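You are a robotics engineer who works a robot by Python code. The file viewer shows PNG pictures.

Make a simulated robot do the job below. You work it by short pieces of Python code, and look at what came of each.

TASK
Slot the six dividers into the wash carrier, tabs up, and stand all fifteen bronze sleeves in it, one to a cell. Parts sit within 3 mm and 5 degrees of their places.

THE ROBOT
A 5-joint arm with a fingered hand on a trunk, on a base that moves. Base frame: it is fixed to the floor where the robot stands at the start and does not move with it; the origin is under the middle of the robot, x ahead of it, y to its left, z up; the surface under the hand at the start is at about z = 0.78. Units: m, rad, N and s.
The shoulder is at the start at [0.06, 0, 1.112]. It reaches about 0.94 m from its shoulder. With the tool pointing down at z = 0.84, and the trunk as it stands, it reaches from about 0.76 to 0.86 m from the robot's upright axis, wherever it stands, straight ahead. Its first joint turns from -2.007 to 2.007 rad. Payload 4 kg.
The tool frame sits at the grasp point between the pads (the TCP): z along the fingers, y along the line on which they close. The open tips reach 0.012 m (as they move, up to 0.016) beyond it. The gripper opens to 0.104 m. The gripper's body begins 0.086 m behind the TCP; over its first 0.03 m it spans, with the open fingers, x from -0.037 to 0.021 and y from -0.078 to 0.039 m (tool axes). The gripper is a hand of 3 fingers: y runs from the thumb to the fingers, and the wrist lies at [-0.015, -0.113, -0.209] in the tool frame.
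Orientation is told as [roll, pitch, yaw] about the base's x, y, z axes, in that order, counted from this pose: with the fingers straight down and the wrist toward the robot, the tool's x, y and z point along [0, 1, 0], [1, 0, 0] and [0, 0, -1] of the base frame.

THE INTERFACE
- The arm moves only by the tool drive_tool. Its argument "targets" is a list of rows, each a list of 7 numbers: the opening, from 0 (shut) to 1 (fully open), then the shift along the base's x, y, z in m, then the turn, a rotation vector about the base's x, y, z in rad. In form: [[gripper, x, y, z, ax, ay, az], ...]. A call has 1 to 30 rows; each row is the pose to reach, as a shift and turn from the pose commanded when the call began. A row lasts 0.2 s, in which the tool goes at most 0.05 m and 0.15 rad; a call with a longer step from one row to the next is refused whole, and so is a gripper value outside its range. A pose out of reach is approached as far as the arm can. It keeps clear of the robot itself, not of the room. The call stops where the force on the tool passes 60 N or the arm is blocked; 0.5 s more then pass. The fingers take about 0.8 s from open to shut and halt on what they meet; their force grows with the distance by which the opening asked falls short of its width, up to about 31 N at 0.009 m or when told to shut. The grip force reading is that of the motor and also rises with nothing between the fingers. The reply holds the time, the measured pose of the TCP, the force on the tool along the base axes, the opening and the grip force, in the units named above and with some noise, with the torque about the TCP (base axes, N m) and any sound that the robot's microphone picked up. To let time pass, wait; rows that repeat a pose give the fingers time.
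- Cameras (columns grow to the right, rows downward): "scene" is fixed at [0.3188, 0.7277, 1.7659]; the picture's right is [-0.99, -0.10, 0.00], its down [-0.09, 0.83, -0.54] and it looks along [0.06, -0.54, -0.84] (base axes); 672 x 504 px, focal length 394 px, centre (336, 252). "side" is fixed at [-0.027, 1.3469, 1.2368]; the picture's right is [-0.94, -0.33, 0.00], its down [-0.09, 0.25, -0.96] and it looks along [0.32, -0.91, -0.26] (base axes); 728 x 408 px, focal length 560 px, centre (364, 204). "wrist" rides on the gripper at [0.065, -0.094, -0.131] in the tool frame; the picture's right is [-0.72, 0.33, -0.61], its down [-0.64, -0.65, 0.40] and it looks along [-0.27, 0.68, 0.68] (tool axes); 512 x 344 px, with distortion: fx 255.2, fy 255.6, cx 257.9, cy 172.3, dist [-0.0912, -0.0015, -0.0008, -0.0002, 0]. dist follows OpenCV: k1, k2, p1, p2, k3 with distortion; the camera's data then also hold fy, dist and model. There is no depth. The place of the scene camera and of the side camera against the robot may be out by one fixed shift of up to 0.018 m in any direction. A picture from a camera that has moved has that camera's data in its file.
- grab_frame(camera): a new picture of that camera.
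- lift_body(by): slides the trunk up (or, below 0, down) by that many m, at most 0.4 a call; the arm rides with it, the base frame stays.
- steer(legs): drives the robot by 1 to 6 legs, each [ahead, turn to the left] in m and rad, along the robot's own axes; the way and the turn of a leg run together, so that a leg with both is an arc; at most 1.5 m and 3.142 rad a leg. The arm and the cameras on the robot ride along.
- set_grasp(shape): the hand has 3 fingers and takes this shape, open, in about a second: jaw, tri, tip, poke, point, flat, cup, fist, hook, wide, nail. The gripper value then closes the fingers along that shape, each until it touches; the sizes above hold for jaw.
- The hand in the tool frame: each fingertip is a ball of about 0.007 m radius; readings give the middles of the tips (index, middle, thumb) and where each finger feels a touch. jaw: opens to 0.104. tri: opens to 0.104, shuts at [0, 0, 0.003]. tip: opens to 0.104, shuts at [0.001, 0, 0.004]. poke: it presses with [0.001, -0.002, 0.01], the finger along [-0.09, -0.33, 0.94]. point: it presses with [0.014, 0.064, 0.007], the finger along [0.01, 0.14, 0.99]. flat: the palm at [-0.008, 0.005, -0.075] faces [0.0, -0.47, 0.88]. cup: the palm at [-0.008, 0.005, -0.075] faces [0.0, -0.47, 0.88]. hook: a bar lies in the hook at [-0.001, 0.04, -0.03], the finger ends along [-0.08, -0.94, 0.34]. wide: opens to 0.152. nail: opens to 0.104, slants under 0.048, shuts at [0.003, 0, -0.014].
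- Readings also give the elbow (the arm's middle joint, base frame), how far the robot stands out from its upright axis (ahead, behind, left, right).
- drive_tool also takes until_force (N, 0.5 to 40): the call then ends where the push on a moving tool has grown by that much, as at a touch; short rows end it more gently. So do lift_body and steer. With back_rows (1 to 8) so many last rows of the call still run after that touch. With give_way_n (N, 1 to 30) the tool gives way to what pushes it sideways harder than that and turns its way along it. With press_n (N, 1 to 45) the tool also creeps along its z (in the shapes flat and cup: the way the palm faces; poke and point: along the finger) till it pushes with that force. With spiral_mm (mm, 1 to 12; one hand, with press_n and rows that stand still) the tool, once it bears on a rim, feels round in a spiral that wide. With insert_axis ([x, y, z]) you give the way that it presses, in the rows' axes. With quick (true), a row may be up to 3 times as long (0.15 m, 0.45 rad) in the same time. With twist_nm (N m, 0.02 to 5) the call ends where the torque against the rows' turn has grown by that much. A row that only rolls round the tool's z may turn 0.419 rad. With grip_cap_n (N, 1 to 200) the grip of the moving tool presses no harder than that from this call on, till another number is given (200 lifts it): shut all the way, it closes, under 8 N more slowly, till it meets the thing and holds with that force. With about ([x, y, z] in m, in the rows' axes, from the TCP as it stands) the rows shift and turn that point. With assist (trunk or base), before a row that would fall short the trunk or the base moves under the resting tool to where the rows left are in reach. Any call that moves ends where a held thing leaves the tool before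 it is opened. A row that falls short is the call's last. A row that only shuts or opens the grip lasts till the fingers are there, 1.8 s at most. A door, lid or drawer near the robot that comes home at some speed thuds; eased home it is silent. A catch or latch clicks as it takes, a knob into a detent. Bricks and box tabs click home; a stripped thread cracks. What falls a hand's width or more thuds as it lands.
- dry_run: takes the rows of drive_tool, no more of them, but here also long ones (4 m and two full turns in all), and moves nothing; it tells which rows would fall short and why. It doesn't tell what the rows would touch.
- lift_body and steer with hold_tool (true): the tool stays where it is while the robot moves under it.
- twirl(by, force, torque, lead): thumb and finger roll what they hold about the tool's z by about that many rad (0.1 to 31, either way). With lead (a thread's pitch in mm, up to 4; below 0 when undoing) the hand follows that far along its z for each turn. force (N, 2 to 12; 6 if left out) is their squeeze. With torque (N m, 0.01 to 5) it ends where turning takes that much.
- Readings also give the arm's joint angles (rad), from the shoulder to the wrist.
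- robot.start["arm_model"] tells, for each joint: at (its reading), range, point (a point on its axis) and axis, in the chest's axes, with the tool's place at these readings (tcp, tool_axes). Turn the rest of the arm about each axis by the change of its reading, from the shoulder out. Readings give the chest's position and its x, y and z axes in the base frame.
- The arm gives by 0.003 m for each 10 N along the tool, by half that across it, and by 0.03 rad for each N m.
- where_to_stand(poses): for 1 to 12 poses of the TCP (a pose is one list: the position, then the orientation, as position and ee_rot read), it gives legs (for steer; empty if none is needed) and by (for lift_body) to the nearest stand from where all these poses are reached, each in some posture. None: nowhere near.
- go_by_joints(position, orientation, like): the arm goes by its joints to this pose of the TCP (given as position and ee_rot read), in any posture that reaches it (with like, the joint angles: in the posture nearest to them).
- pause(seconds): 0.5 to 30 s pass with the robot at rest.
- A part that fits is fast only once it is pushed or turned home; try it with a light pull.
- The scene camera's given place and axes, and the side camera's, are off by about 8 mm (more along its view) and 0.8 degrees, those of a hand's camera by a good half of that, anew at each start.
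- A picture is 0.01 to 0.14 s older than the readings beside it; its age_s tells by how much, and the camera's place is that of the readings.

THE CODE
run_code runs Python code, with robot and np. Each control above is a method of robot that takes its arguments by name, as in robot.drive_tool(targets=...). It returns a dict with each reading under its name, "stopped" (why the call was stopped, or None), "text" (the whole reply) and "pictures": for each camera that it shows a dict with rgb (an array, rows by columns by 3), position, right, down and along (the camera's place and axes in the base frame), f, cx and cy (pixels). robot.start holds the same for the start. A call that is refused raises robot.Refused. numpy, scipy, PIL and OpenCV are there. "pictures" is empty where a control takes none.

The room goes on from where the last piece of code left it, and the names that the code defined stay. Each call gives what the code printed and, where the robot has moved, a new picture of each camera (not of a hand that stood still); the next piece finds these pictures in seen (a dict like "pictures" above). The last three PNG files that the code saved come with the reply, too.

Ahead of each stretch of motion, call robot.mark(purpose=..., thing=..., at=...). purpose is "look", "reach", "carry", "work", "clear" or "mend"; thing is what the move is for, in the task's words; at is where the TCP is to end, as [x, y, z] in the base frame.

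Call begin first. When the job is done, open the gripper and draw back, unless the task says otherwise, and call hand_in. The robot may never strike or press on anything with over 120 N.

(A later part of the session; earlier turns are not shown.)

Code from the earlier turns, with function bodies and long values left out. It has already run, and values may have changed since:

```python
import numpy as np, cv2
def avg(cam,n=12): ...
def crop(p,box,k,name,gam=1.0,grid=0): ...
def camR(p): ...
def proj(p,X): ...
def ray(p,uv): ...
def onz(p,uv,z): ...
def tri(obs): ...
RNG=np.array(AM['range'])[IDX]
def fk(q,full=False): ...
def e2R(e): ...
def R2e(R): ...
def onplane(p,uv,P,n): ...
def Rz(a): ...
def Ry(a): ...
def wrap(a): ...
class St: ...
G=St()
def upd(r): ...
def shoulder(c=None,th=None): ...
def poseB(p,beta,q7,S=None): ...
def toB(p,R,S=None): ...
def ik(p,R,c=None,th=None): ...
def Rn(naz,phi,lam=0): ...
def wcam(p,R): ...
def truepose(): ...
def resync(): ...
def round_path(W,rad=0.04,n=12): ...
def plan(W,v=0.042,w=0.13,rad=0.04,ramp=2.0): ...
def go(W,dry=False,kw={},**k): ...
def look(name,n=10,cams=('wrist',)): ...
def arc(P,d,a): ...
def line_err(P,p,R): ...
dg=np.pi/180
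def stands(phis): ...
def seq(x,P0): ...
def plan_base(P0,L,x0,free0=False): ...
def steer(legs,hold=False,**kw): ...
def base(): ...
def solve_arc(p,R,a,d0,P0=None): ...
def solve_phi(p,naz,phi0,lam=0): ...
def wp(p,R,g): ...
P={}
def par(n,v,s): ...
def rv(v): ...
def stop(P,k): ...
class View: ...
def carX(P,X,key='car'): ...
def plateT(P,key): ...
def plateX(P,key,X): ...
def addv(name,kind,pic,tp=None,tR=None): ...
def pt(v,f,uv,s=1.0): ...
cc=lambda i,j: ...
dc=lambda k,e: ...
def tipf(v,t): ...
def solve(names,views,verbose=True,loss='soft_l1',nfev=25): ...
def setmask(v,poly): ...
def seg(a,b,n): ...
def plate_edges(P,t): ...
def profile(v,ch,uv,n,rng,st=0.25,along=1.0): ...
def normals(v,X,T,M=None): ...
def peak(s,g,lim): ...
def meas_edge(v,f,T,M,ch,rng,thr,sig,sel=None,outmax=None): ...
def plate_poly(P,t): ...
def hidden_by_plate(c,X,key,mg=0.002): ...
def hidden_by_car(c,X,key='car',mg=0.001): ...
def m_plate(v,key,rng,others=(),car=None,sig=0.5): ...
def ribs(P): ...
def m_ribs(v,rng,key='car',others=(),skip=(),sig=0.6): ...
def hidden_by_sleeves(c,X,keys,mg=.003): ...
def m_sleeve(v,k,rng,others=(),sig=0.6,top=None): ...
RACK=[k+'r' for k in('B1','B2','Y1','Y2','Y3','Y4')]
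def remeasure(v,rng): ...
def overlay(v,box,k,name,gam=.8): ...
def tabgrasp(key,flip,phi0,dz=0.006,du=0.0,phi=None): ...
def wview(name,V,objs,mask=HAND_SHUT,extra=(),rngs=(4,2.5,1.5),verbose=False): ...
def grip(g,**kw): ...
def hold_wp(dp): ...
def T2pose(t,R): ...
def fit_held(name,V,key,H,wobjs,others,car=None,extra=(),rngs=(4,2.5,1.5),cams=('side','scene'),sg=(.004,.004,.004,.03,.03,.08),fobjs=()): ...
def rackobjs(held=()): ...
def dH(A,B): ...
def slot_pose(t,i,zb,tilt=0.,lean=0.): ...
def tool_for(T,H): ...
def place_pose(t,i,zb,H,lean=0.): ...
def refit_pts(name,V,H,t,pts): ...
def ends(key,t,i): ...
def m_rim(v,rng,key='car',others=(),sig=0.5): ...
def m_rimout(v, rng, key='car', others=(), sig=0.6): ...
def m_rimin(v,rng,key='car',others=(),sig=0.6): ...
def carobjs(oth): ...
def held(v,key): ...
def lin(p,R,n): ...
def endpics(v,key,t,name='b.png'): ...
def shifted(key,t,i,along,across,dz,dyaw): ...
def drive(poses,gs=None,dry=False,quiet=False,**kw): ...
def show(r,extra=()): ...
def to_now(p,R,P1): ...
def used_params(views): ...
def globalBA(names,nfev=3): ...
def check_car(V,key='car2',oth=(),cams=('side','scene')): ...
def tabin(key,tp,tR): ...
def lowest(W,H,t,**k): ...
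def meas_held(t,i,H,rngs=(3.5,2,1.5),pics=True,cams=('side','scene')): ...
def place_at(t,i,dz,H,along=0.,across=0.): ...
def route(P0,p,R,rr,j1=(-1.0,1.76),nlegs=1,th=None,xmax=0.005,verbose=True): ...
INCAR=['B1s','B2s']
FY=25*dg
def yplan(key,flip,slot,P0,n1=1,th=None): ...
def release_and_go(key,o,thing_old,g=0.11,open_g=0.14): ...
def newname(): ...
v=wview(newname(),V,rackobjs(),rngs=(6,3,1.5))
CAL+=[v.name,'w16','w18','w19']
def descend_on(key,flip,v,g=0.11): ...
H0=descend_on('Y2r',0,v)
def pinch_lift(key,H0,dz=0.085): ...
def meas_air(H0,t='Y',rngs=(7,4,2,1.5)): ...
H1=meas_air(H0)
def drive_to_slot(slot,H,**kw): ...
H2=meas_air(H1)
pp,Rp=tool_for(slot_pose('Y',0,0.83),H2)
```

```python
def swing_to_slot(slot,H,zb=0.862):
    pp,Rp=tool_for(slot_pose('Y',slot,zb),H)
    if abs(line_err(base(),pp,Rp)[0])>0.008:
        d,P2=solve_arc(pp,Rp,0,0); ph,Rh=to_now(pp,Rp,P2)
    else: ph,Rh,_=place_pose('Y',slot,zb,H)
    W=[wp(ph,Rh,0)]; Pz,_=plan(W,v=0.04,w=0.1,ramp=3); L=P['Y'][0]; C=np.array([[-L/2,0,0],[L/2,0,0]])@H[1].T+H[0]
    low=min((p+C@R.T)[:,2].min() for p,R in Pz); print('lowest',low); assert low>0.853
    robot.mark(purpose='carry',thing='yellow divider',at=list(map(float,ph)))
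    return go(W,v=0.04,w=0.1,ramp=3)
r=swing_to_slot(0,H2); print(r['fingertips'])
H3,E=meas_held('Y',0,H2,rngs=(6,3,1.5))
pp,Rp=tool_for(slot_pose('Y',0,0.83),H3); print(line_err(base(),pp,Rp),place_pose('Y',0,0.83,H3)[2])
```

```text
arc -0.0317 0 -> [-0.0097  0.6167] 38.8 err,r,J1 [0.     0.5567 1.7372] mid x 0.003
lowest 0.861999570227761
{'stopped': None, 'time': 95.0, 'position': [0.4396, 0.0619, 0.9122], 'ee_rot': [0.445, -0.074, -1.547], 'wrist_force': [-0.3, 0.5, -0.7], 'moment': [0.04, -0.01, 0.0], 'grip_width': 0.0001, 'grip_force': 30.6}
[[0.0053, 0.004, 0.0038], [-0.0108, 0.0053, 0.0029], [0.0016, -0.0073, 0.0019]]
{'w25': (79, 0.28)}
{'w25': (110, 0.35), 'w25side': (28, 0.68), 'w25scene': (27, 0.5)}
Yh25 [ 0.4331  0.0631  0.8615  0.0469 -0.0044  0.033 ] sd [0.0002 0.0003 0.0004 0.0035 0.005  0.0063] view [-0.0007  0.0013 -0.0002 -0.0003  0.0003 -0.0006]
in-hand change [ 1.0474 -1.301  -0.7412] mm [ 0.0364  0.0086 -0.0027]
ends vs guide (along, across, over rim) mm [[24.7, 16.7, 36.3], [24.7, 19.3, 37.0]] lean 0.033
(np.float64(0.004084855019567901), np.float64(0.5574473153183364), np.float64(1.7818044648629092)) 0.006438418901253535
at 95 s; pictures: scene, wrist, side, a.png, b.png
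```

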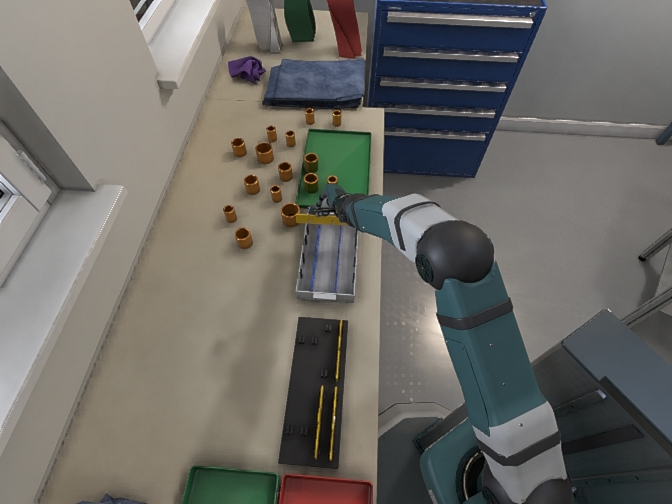

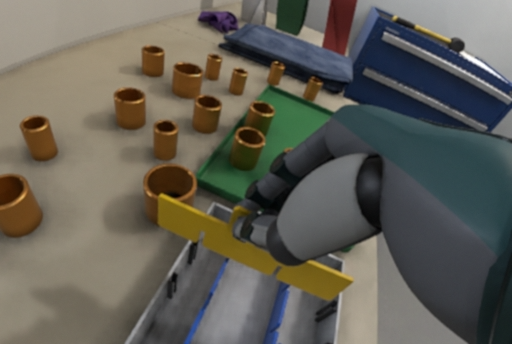

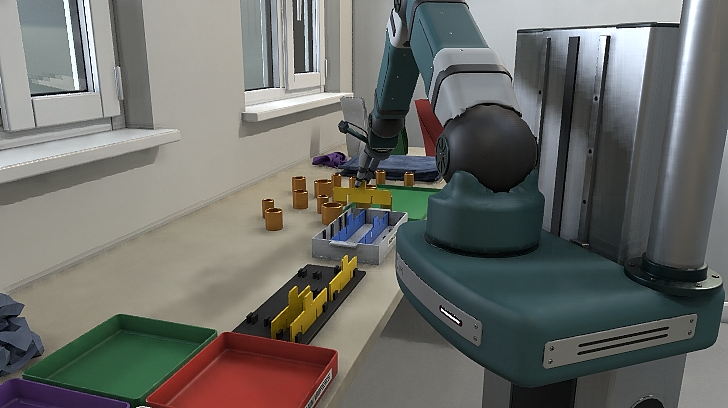

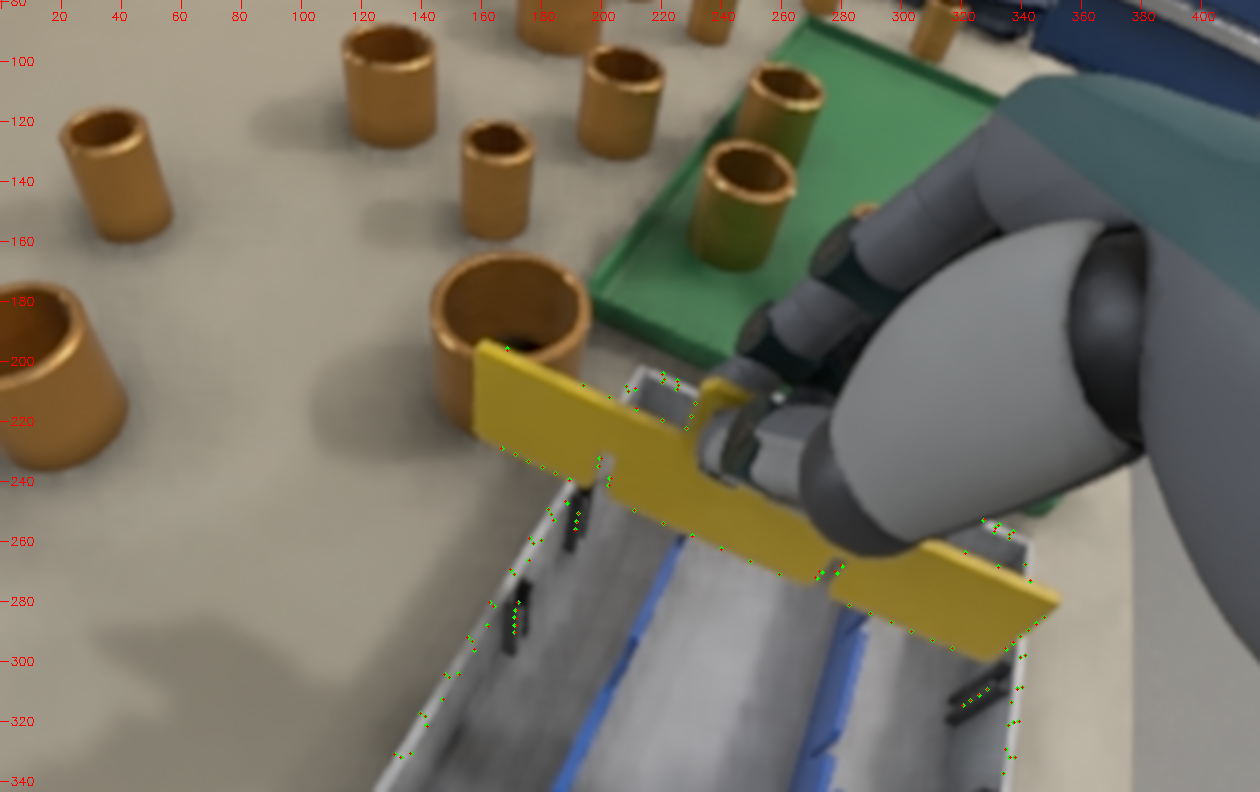

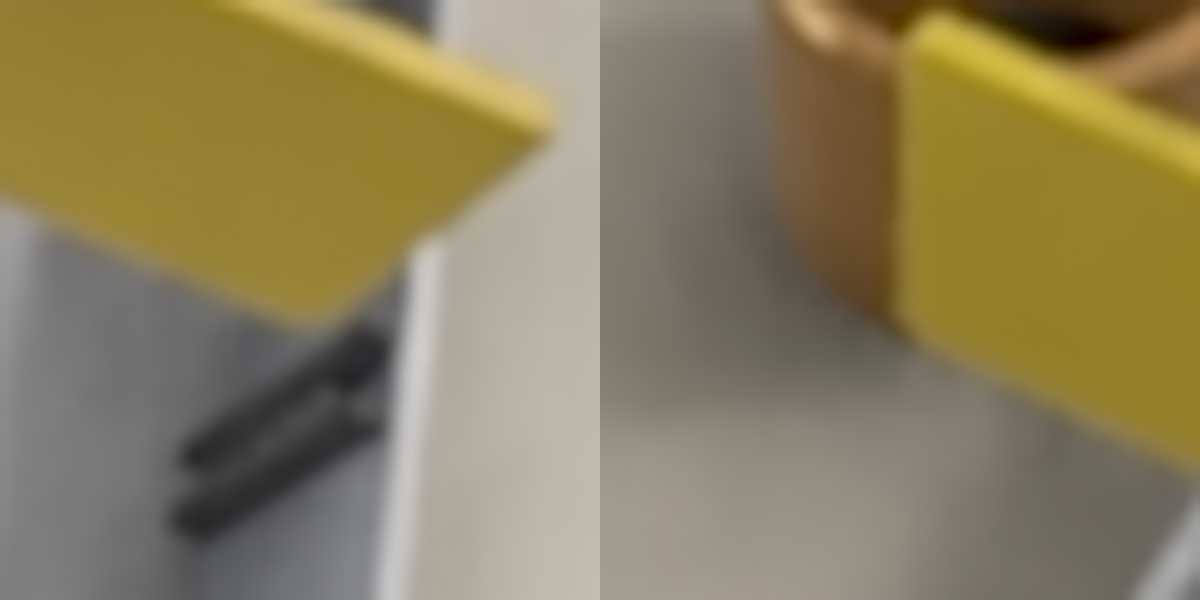

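```python
pp,Rp=place_at('Y',0,0.007,H3)
r=go([wp(pp+[0,0,0.015],Rp,0),wp(pp,Rp,0)],v=0.016,w=0.04,rad=0.01); print(r['fingertips'])
H4,E=meas_held('Y',0,H3)
overlay(G.vs[2],(285,195,365,260),10,'c.png')
```

```text
tilt 0.0064 move [-0.0237 -0.0172 -0.0297] [-0.0334  0.0096 -0.017 ]
{'stopped': None, 'time': 96.4, 'position': [0.4163, 0.0442, 0.8845], 'ee_rot': [0.436, -0.114, -1.56], 'wrist_force': [0.4, -0.2, 0.1], 'moment': [0.02, -0.02, -0.01], 'grip_width': 0.0001, 'grip_force': 31.1}
[[0.0053, 0.004, 0.0038], [-0.0108, 0.0053, 0.0029], [0.0016, -0.0073, 0.0019]]
{'w26': (77, 0.4)}
{'w26': (121, 0.3), 'w26side': (36, 0.25), 'w26scene': (28, 0.43)}
Yh26 [0.4088 0.0445 0.8332 0.0267 0.0127 0.0028] sd [0.0001 0.0002 0.0003 0.0028 0.0038 0.0057] view [-0.0006 -0.0005 -0.0006  0.0005  0.0002 -0.0009]
in-hand change [-0.4668  0.237   0.5219] mm [ 0.0046 -0.0076  0.0058]
ends vs guide (along, across, over rim) mm [[-0.2, 0.4, 9.3], [-0.2, -0.1, 7.4]] lean 0.003
at 96 s; pictures: scene, wrist, side, a.png, b.png, c.png
```

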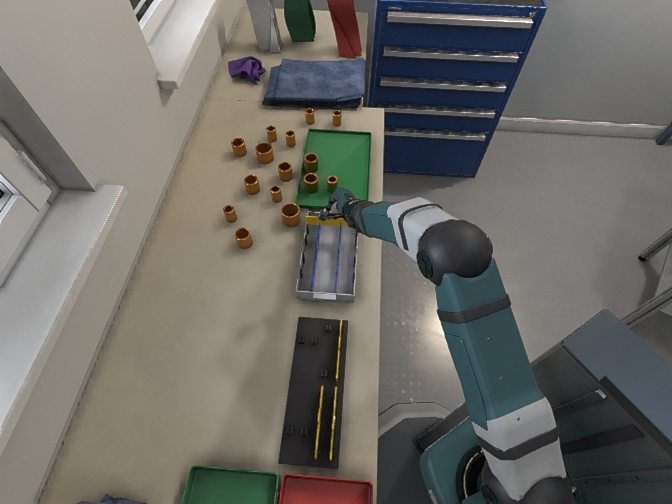

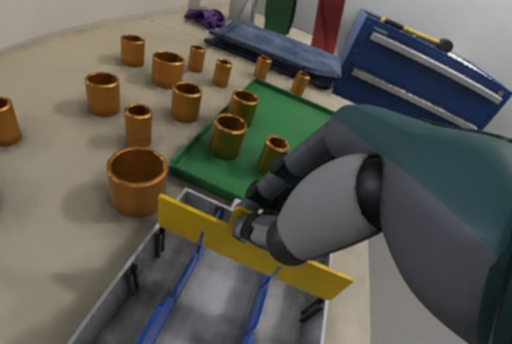

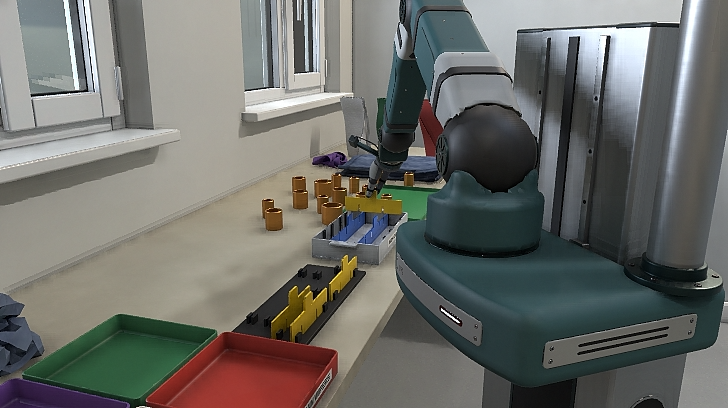

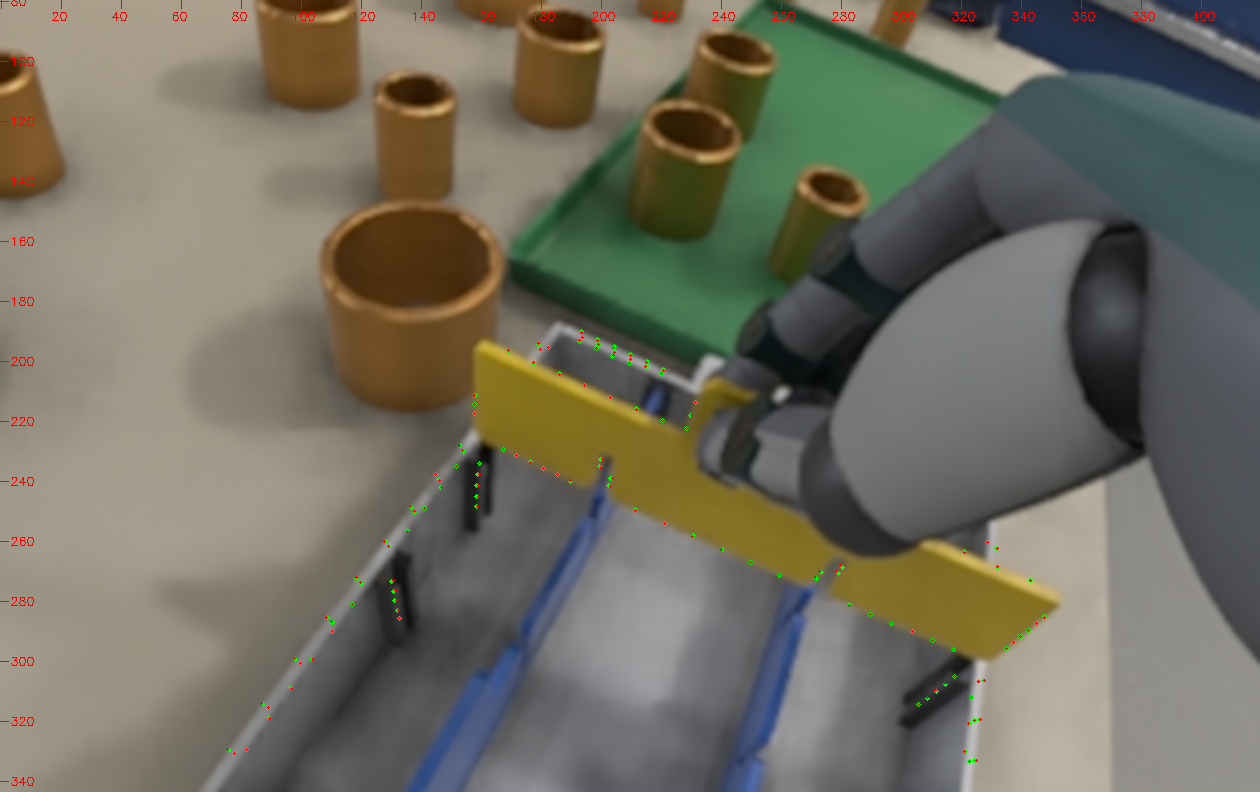

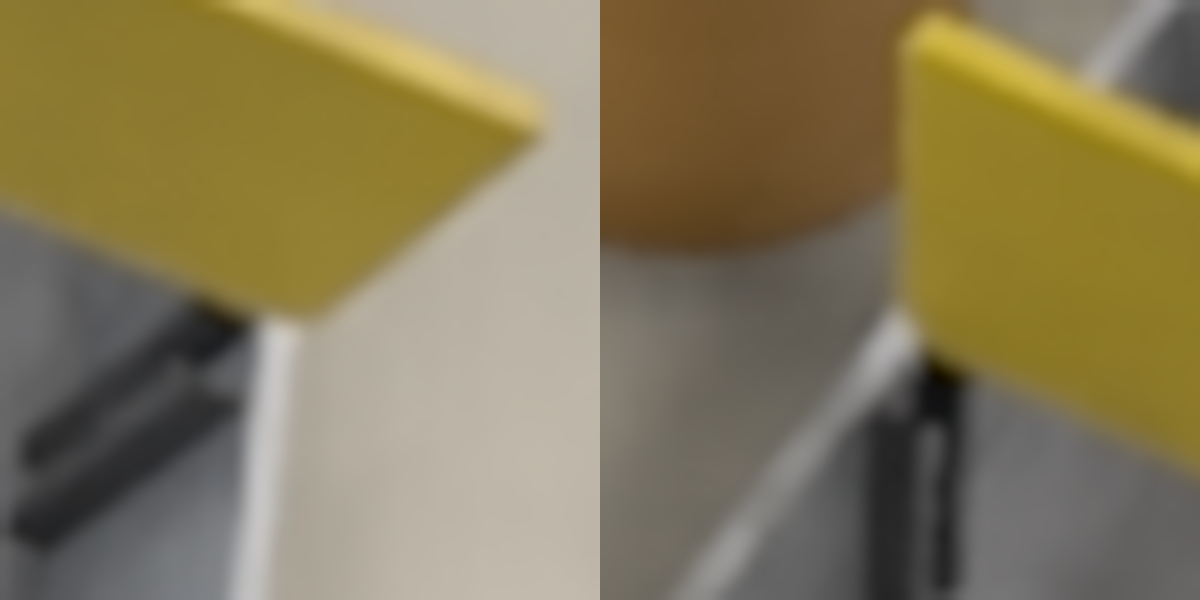

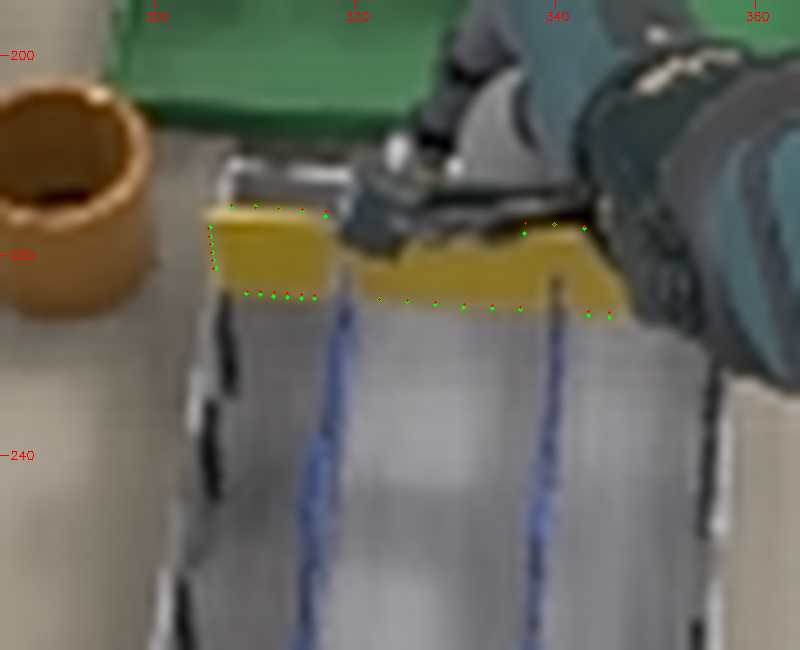

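```python
p0=G.cp.copy(); d=np.array([0.0003,-0.0001,0])
robot.mark(purpose='work',thing='yellow divider',at=list(map(float,G.cp+[0,0,-0.048])))
r=drive([(p0+d+[0,0,-z],G.cR) for z in(.003,.007,.011,.015,.019)],until_force=3.5)
H5,E=meas_held('Y',0,H4)
```

```text
{'stopped': None, 'time': 97.9, 'position': [0.4167, 0.0456, 0.8664], 'ee_rot': [0.436, -0.111, -1.563], 'wrist_force': [-0.2, -0.1, 0.4], 'moment': [0.0, 0.02, 0.03], 'grip_width': 0.0001, 'grip_force': 30.6}
{'w27': (82, 0.34)}
{'w27': (121, 0.33), 'w27side': (29, 0.45), 'w27scene': (26, 0.29)}
Yh27 [0.4094 0.0449 0.8139 0.0281 0.0138 0.0027] sd [0.0001 0.0003 0.0003 0.003  0.0042 0.0056] view [-0.0011  0.0001  0.0005  0.0007 -0.     -0.0009]
in-hand change [-0.0266  0.1204 -0.1912] mm [-0.0008 -0.0032 -0.0028]
ends vs guide (along, across, over rim) mm [[0.4, 0.7, -9.9], [0.4, 0.4, -12.0]] lean 0.003
at 98 s; pictures: scene, wrist, side, a.png, b.png
```

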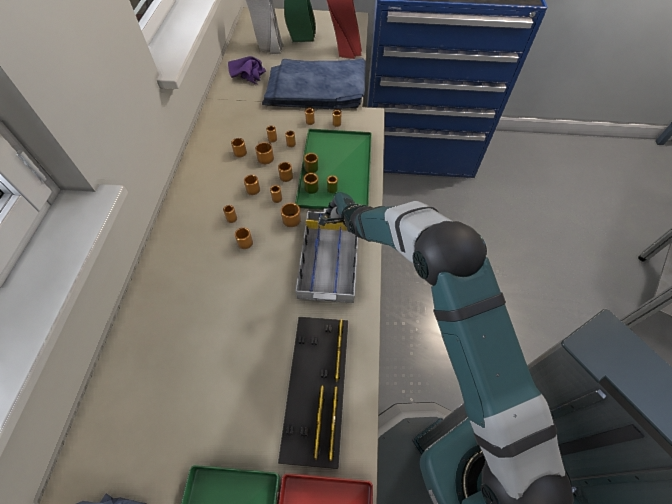

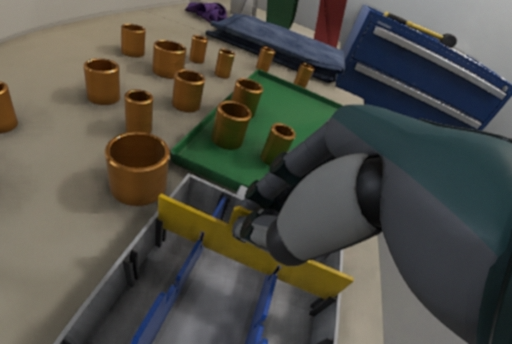

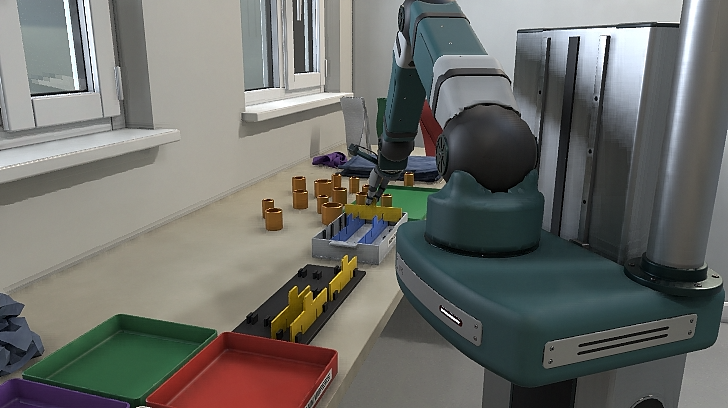

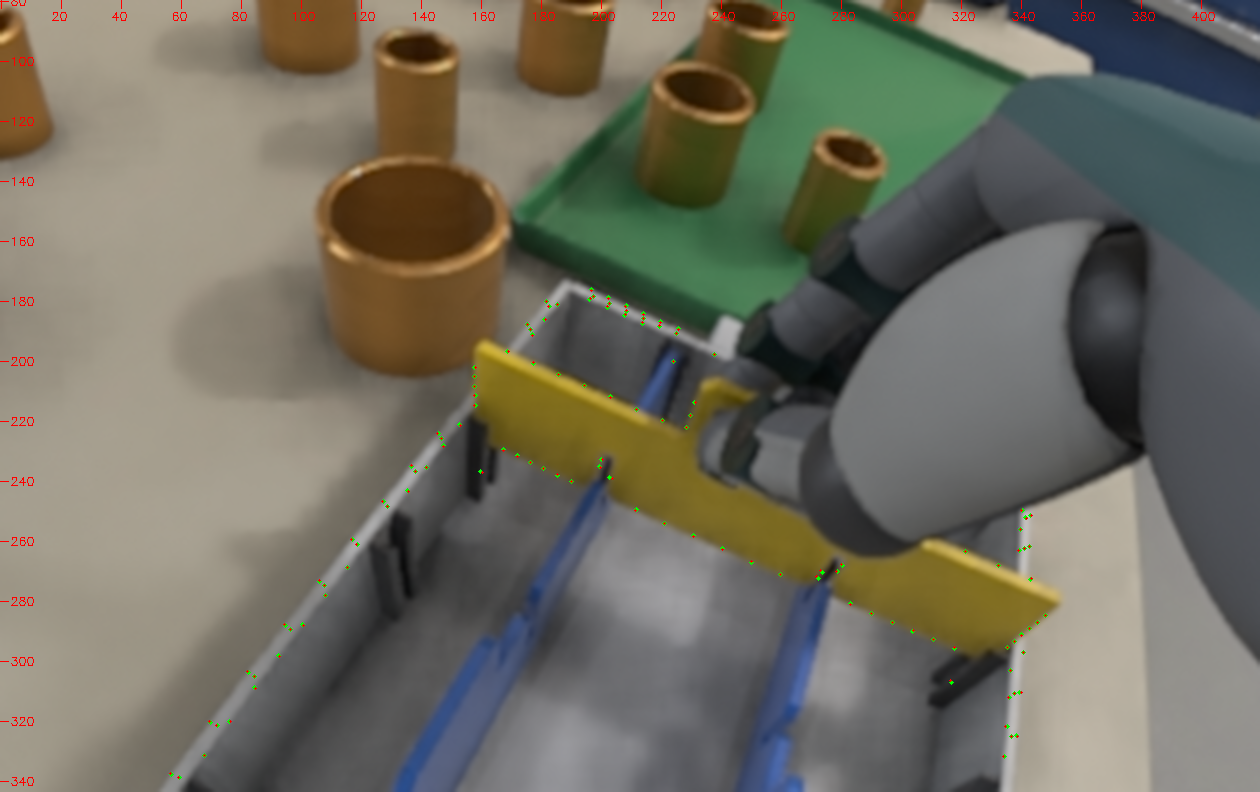

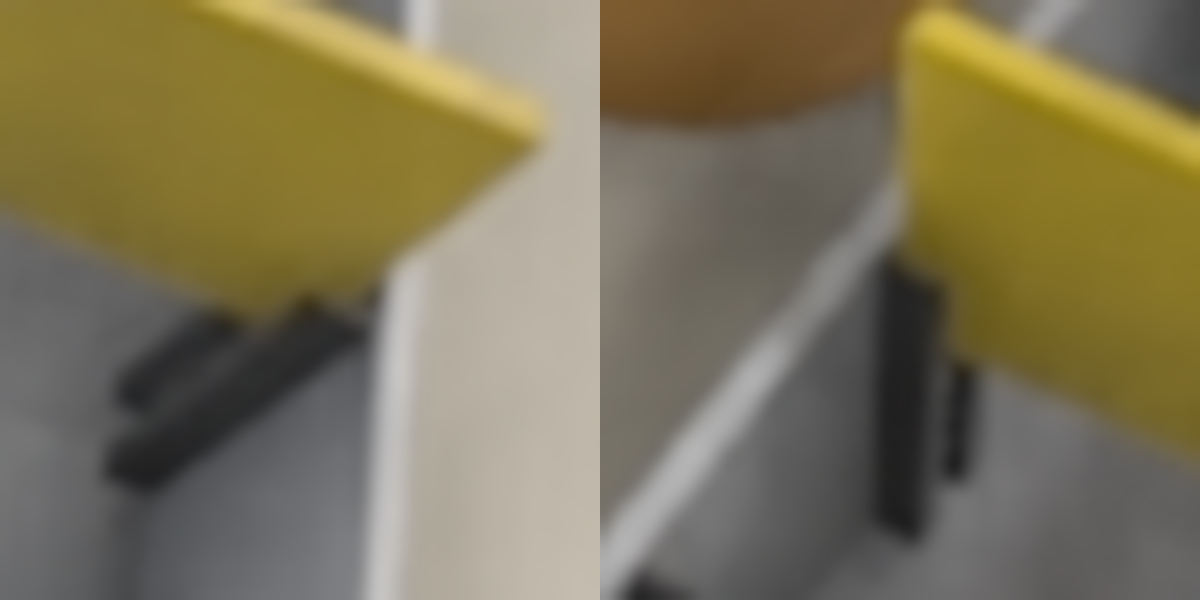

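```python
def push_home(depth,d=(0,0,0),f=6):
    p0=G.cp.copy(); d=np.array(d); rem=0.040-depth+0.005
    zs=list(np.arange(.004,rem-.007,.005))+[rem-.006,rem-.003,rem]
    r=drive([(p0+d*min(1,z/.012)+[0,0,-z],G.cR) for z in zs],until_force=f); print('went',p0-G.cp,'depth now',depth+p0[2]-G.cp[2])
    V=look('seat',10,('wrist','side','scene')); crop(V['wrist'],(60,120,400,344),3,'a.png',gam=.8); crop(V['side'],(300,180,420,275),8,'b.png'); return V
V=push_home(0.011,(-0.0007,-0.0004,0))
```

```text
{'stopped': 'stopped in row 8: the force on the tool changed by as much as was aske', 'time': 100.2, 'position': [0.4167, 0.0449, 0.8372], 'ee_rot': [0.439, -0.116, -1.562], 'wrist_force': [0.1, 1.4, 1.1], 'moment': [0.03, -0.01, -0.05], 'grip_width': 0.0001, 'grip_force': 31.3}
went [ 0.0012 -0.0007  0.0287] depth now 0.039687123286660464
at 100 s; pictures: scene, wrist, side, a.png, b.png
```

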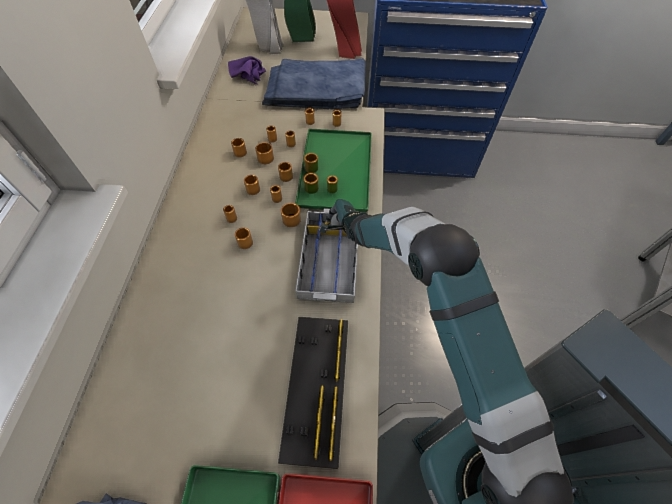

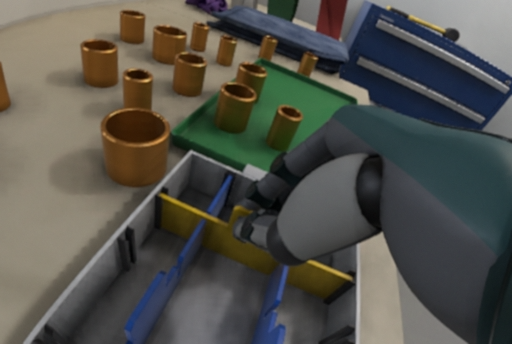

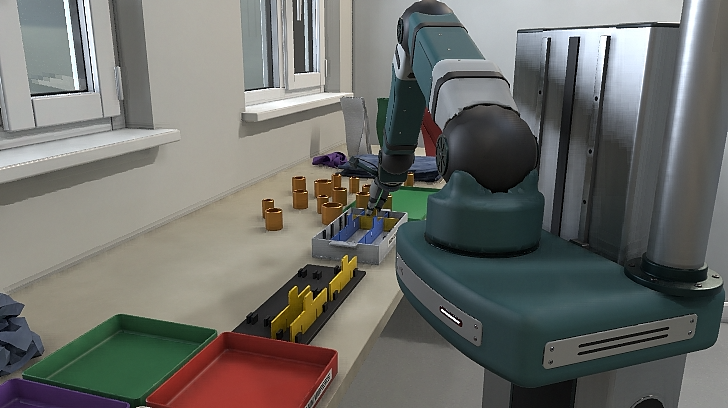

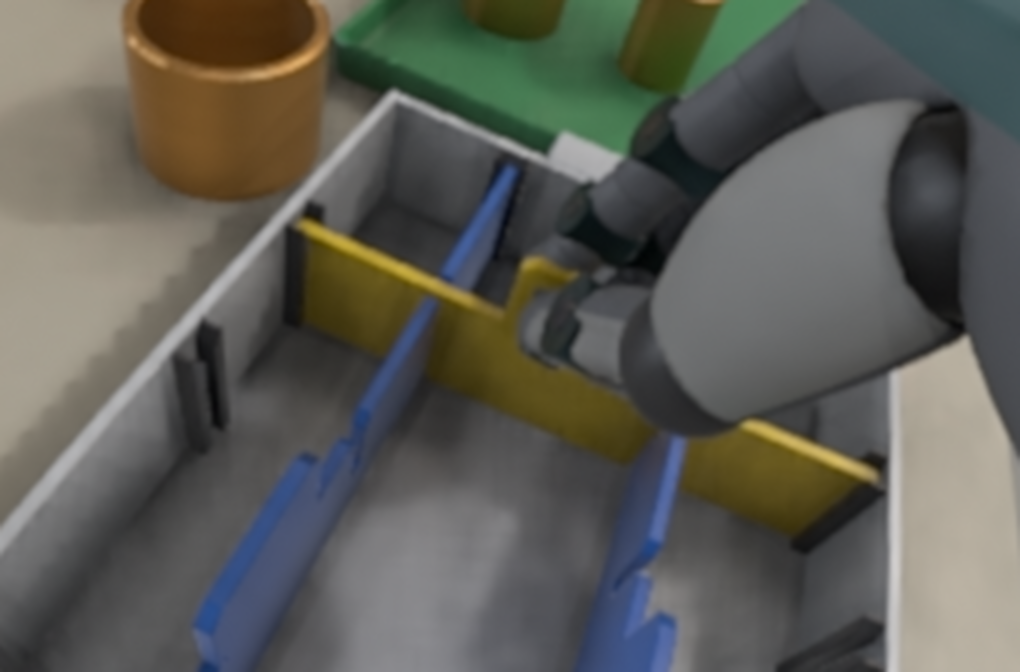

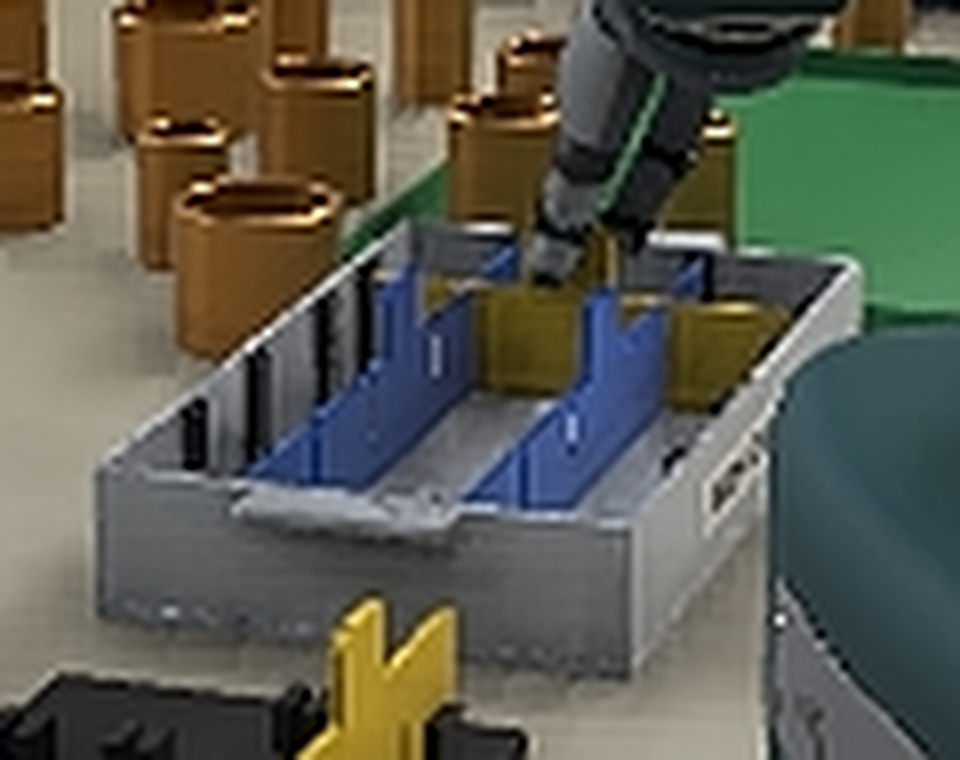

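```python
def seated(t,i,key):
    par(key,T2pose(*slot_pose(t,i,0.785)),[.001,.001,.003,.005,.01,.03]); INCAR.append(key)
seated('Y',0,'Y0s')
o=yplan('Y1r',1,1,base())
V=release_and_go('Y1r',o,'yellow divider',open_g=0.12)
v=wview(newname(),V,rackobjs(),rngs=(6,3,1.5)); print(P['v'+v.name],v.tool(P)[0],R2e(v.tool(P)[1]))
overlay(v,(0,80,420,344),3,'a.png')
```

```text
legs [[-0.567, 1.564]] -> [-0.042   0.1284] 128.4 [-0.      0.63    1.6992] cost 0.736
legs [[0.497, -1.535]] -> [0.0017 0.5761] 40.5 [-0.      0.5002  1.7245] cost 0.678
prepos [0.2842 0.2465 0.8937]
{'stopped': None, 'time': 101.4, 'position': [0.4161, 0.0461, 0.8358], 'ee_rot': [0.439, -0.116, -1.56], 'wrist_force': [-0.2, 0.7, -0.4], 'moment': [0.02, 0.01, -0.02], 'grip_width': 0.0128, 'grip_force': 0.1, 'fingertips': [[0.0061, 0.0139, 0.004], [-0.0108, 0.0132, 0.004], [-0.0004, -0.0139, 0.0029]]}
{'mean force': [-0.01, 0.03, 0.5]}
27 [ 1.6875  0.8427  1.093  -0.1708 -2.4824] [1.7792 1.0644 1.4994 1.7397 0.5873]
{'stopped': None, 'time': 107.2, 'position': [0.284, 0.2461, 0.8906], 'ee_rot': [0.432, -0.001, 1.615], 'wrist_force': [0.8, 0.0, 0.2], 'moment': [-0.01, 0.03, 0.0], 'grip_width': 0.0128, 'grip_force': 0.1}
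{'stopped': None, 'time': 111.3, 'position': [0.3515, 0.4104, 0.8915], 'ee_rot': [0.433, 0.003, -3.102], 'wrist_force': [-0.1, 0.2, 0.4], 'moment': [-0.06, 0.03, 0.0], 'grip_width': 0.0128, 'grip_force': 0.1, 'robot x, y, heading': [-0.0419, 0.1434, 2.243], 'chest position': [-0.0394, 0.1418, 1.1118], 'joint angles': [1.696, 1.068, 0.0, 1.098, 0.0, 1.735, -2.484]}
planned [-0.042   0.1283  2.2411] got [-0.0394  0.1418  1.1118] 2.245381101983457
{'w28': (62, 0.33)}
[-0.0015  0.001  -0.0001  0.      0.0017 -0.    ] [0.3523 0.41   0.8902] [ 0.4335  0.0009 -3.1012]
at 111 s; pictures: scene, wrist, side, a.png
```

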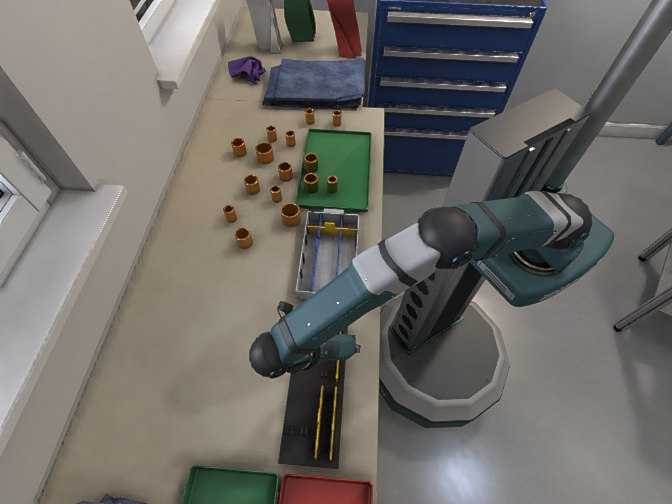

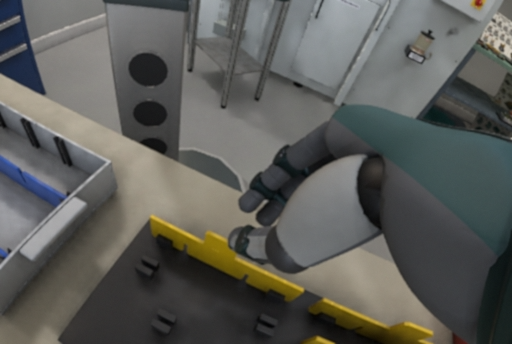

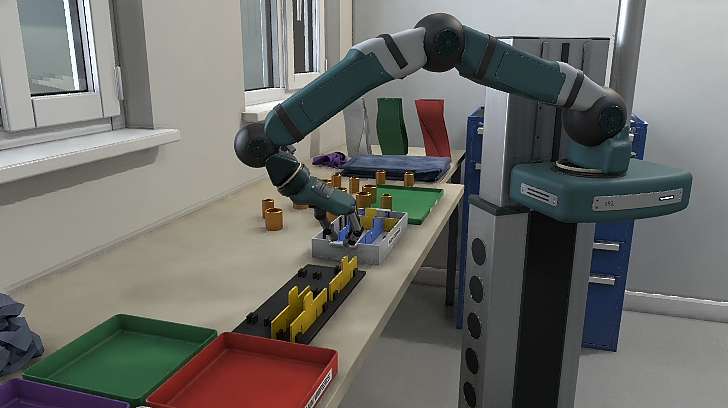

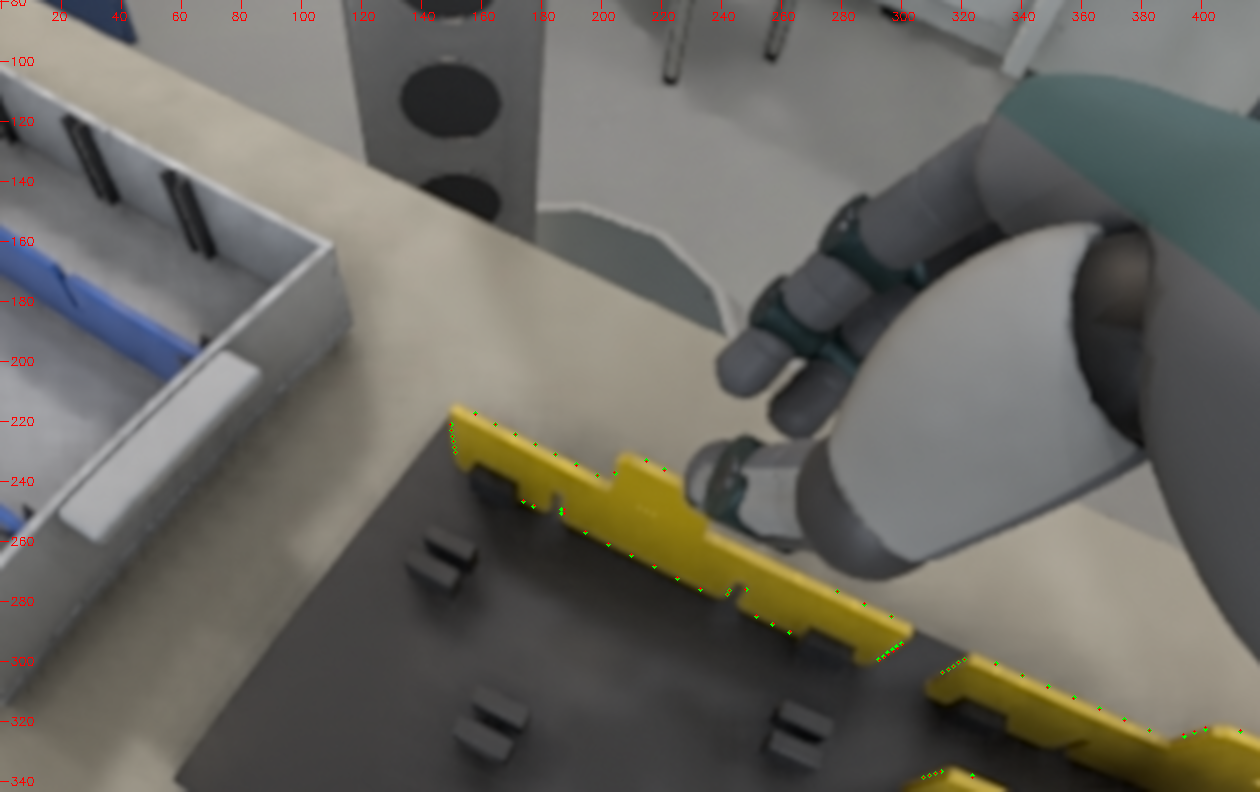

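```python
H0=descend_on('Y1r',1,v)
```

```text
[0.3501 0.3947 0.8382] 23.596174223258753 [ 1.7263  1.131   1.1357  1.6246 -2.5137]
{'stopped': None, 'time': 113.9, 'position': [0.349, 0.3941, 0.8397], 'ee_rot': [0.415, 0.004, -3.116], 'wrist_force': [1.0, 0.0, 0.2], 'moment': [0.02, 0.02, -0.03], 'grip_width': 0.0128, 'grip_force': 0.1}
{'w29': (42, 0.52)}
[-0.0006  0.0008 -0.0007 -0.0005  0.001  -0.0004] [0.3497 0.3935 0.839 ] [ 0.4142  0.0021 -3.1118]
tab top corners in tool [[-14.1, -1.6, -11.3], [12.9, -1.6, 0.6]] [[0.0063, 0.0127, 0.0041], [-0.0108, 0.0132, 0.004], [-0.0004, -0.0139, 0.0029]]
at 114 s; pictures: scene, wrist, side
```

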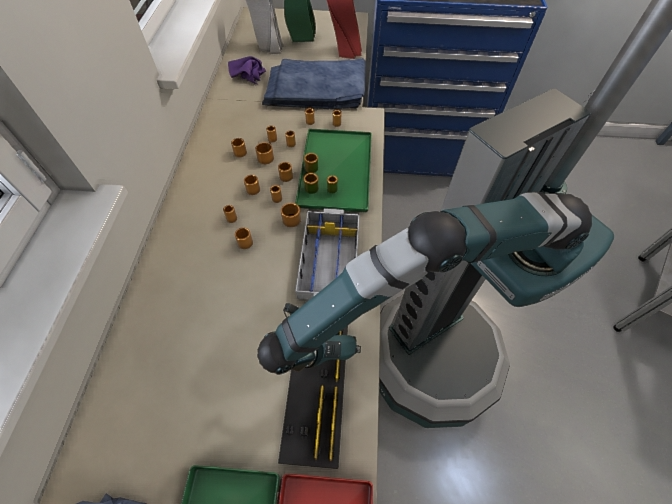

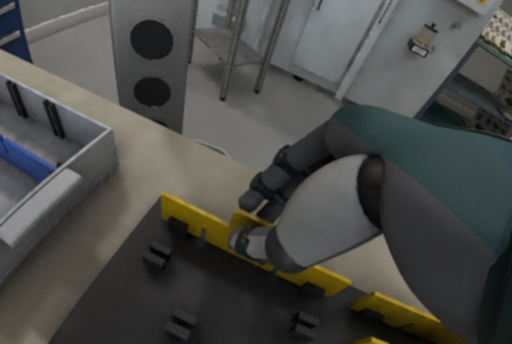

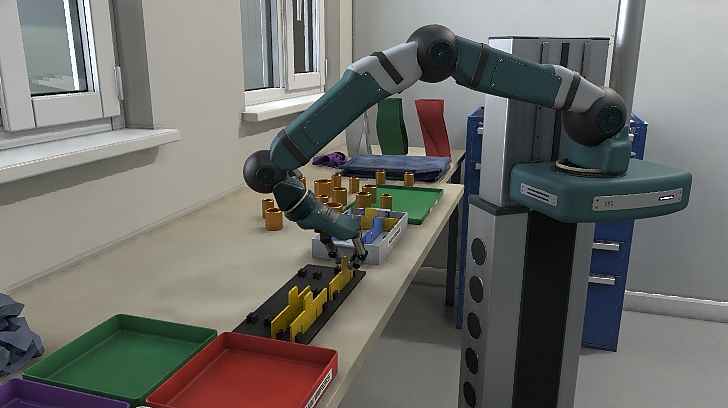

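```python
def expect(H,lean=0.09):
    M=rv([lean,0,0]); c=np.array([0,0,0.004]); return (c+M@(H[0]-c),M@H[1])
def place_route(slot,H,verbose=True):
    pp,Rp=tool_for(slot_pose('Y',slot,0.83),H)
    l2,P2=route(base(),pp,Rp,(0.4,0.62),j1=(-1,1.82),xmax=0.015,verbose=verbose)
    if l2 is None: l2,P2=route(base(),pp,Rp,(0.4,0.62),nlegs=2,j1=(-1,1.8),xmax=0.012,verbose=verbose)
    return pp,Rp,l2,P2
def pinch_lift_turn(key,slot,H0,zmid):
    He=expect(H0); pp,Rp,l2,P2=place_route(slot,He); ph,Rh=to_now(pp+[0,0,0.04],Rp,P2); print('prepos',ph)
    g0=G.g; G.g=0.
    w0_=hold_wp([0,0,0.09]); wend=wp(ph,Rh,0.); mid=(np.array(w0_)+wend)/2; mid[2]=zmid
    Pz,gs=plan([w0_,mid,wend],rad=0.02,w=0.13,v=0.036); Pz=[(G.cp+[0,0,0.005],G.cR)]+Pz
    L=P['Y'][0]; C=np.array([[-L/2,0,0],[L/2,0,0]])@H0[1].T+H0[0]; low=[round(float((p+C@R.T)[:,2].min()),3) for p,R in Pz]; Q=np.array([ik(p,R)[0] for p,R in Pz])
    print(len(Pz),low,Q.min(0),Q.max(0)); G.g=g0
    assert min(low[4:])>0.86 and (Q>RNG[:,0]).all() and (Q<RNG[:,1]).all()
    r=grip(0.0,grip_cap_n=31); RACK.remove(key)
    robot.mark(purpose='carry',thing='yellow divider',at=list(map(float,pp)))
    r=drive(Pz,0.); print(r['fingertips'])
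    return meas_air(expect(H0,0.07))
H1=pinch_lift_turn('Y1r',1,H0,0.955)
```

```text
legs [[0.616, -1.545]] -> [0.015  0.6955] 40.1 [-0.      0.5865  1.8148] cost 0.771
prepos [0.5836 0.5274 0.9223]
32 [0.792, 0.804, 0.839, 0.87, 0.876, 0.877, 0.88, 0.884, 0.889, 0.894, 0.898, 0.899, 0.899, 0.898, 0.897, 0.896, 0.894, 0.89, 0.886, 0.881, 0.876, 0.872, 0.868, 0.865, 0.863, 0.861, 0.861, 0.861, 0.863, 0.865, 0.868, 0.87] [ 1.7176  0.8615  1.0436  0.0843 -2.5116] [1.8148 1.1158 1.36   1.7224 0.5931]
{'stopped': None, 'time': 115.1, 'position': [0.3491, 0.3942, 0.84], 'ee_rot': [0.415, 0.004, -3.117], 'wrist_force': [-0.7, 0.3, 0.8], 'moment': [-0.01, 0.04, -0.09], 'grip_width': 0.0001, 'grip_force': 30.9, 'fingertips': [[0.0059, 0.0051, 0.004], [-0.0087, 0.0058, 0.0031], [0.0007, -0.0068, 0.0019]]}
{'mean force': [-0.03, 0.09, 0.17], 'touch': [[0.0054, 0.0012, 0.004], [-0.0082, 0.0011, 0.0028], [-0.0002, -0.0016, 0.0029]]}
{'stopped': None, 'time': 122.3, 'position': [0.5844, 0.5302, 0.9227], 'ee_rot': [0.418, -0.058, -0.03], 'wrist_force': [1.3, 0.1, -1.1], 'moment': [0.02, 0.01, -0.02], 'grip_width': 0.0001, 'grip_force': 30.9}
[[0.007, 0.0054, 0.0038], [-0.0125, 0.0061, 0.0044], [0.0013, -0.006, 0.0029]]
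{}
{'w30': (50, 0.29), 'w30side': (48, 0.45), 'w30scene': (27, 0.15)}
Yaw30 [ 0.5781  0.5231  0.8716  1.5917 -0.0149  0.1549] sd [0.0003 0.0004 0.0003 0.0025 0.0033 0.0059] view [-0.0002  0.001   0.0008 -0.0013  0.      0.0022]
in-hand change [ 2.3905 -5.9451 -0.7093] mm [0.1628 0.0113 0.051 ]
at 122 s; pictures: scene, wrist, side, a.png
```

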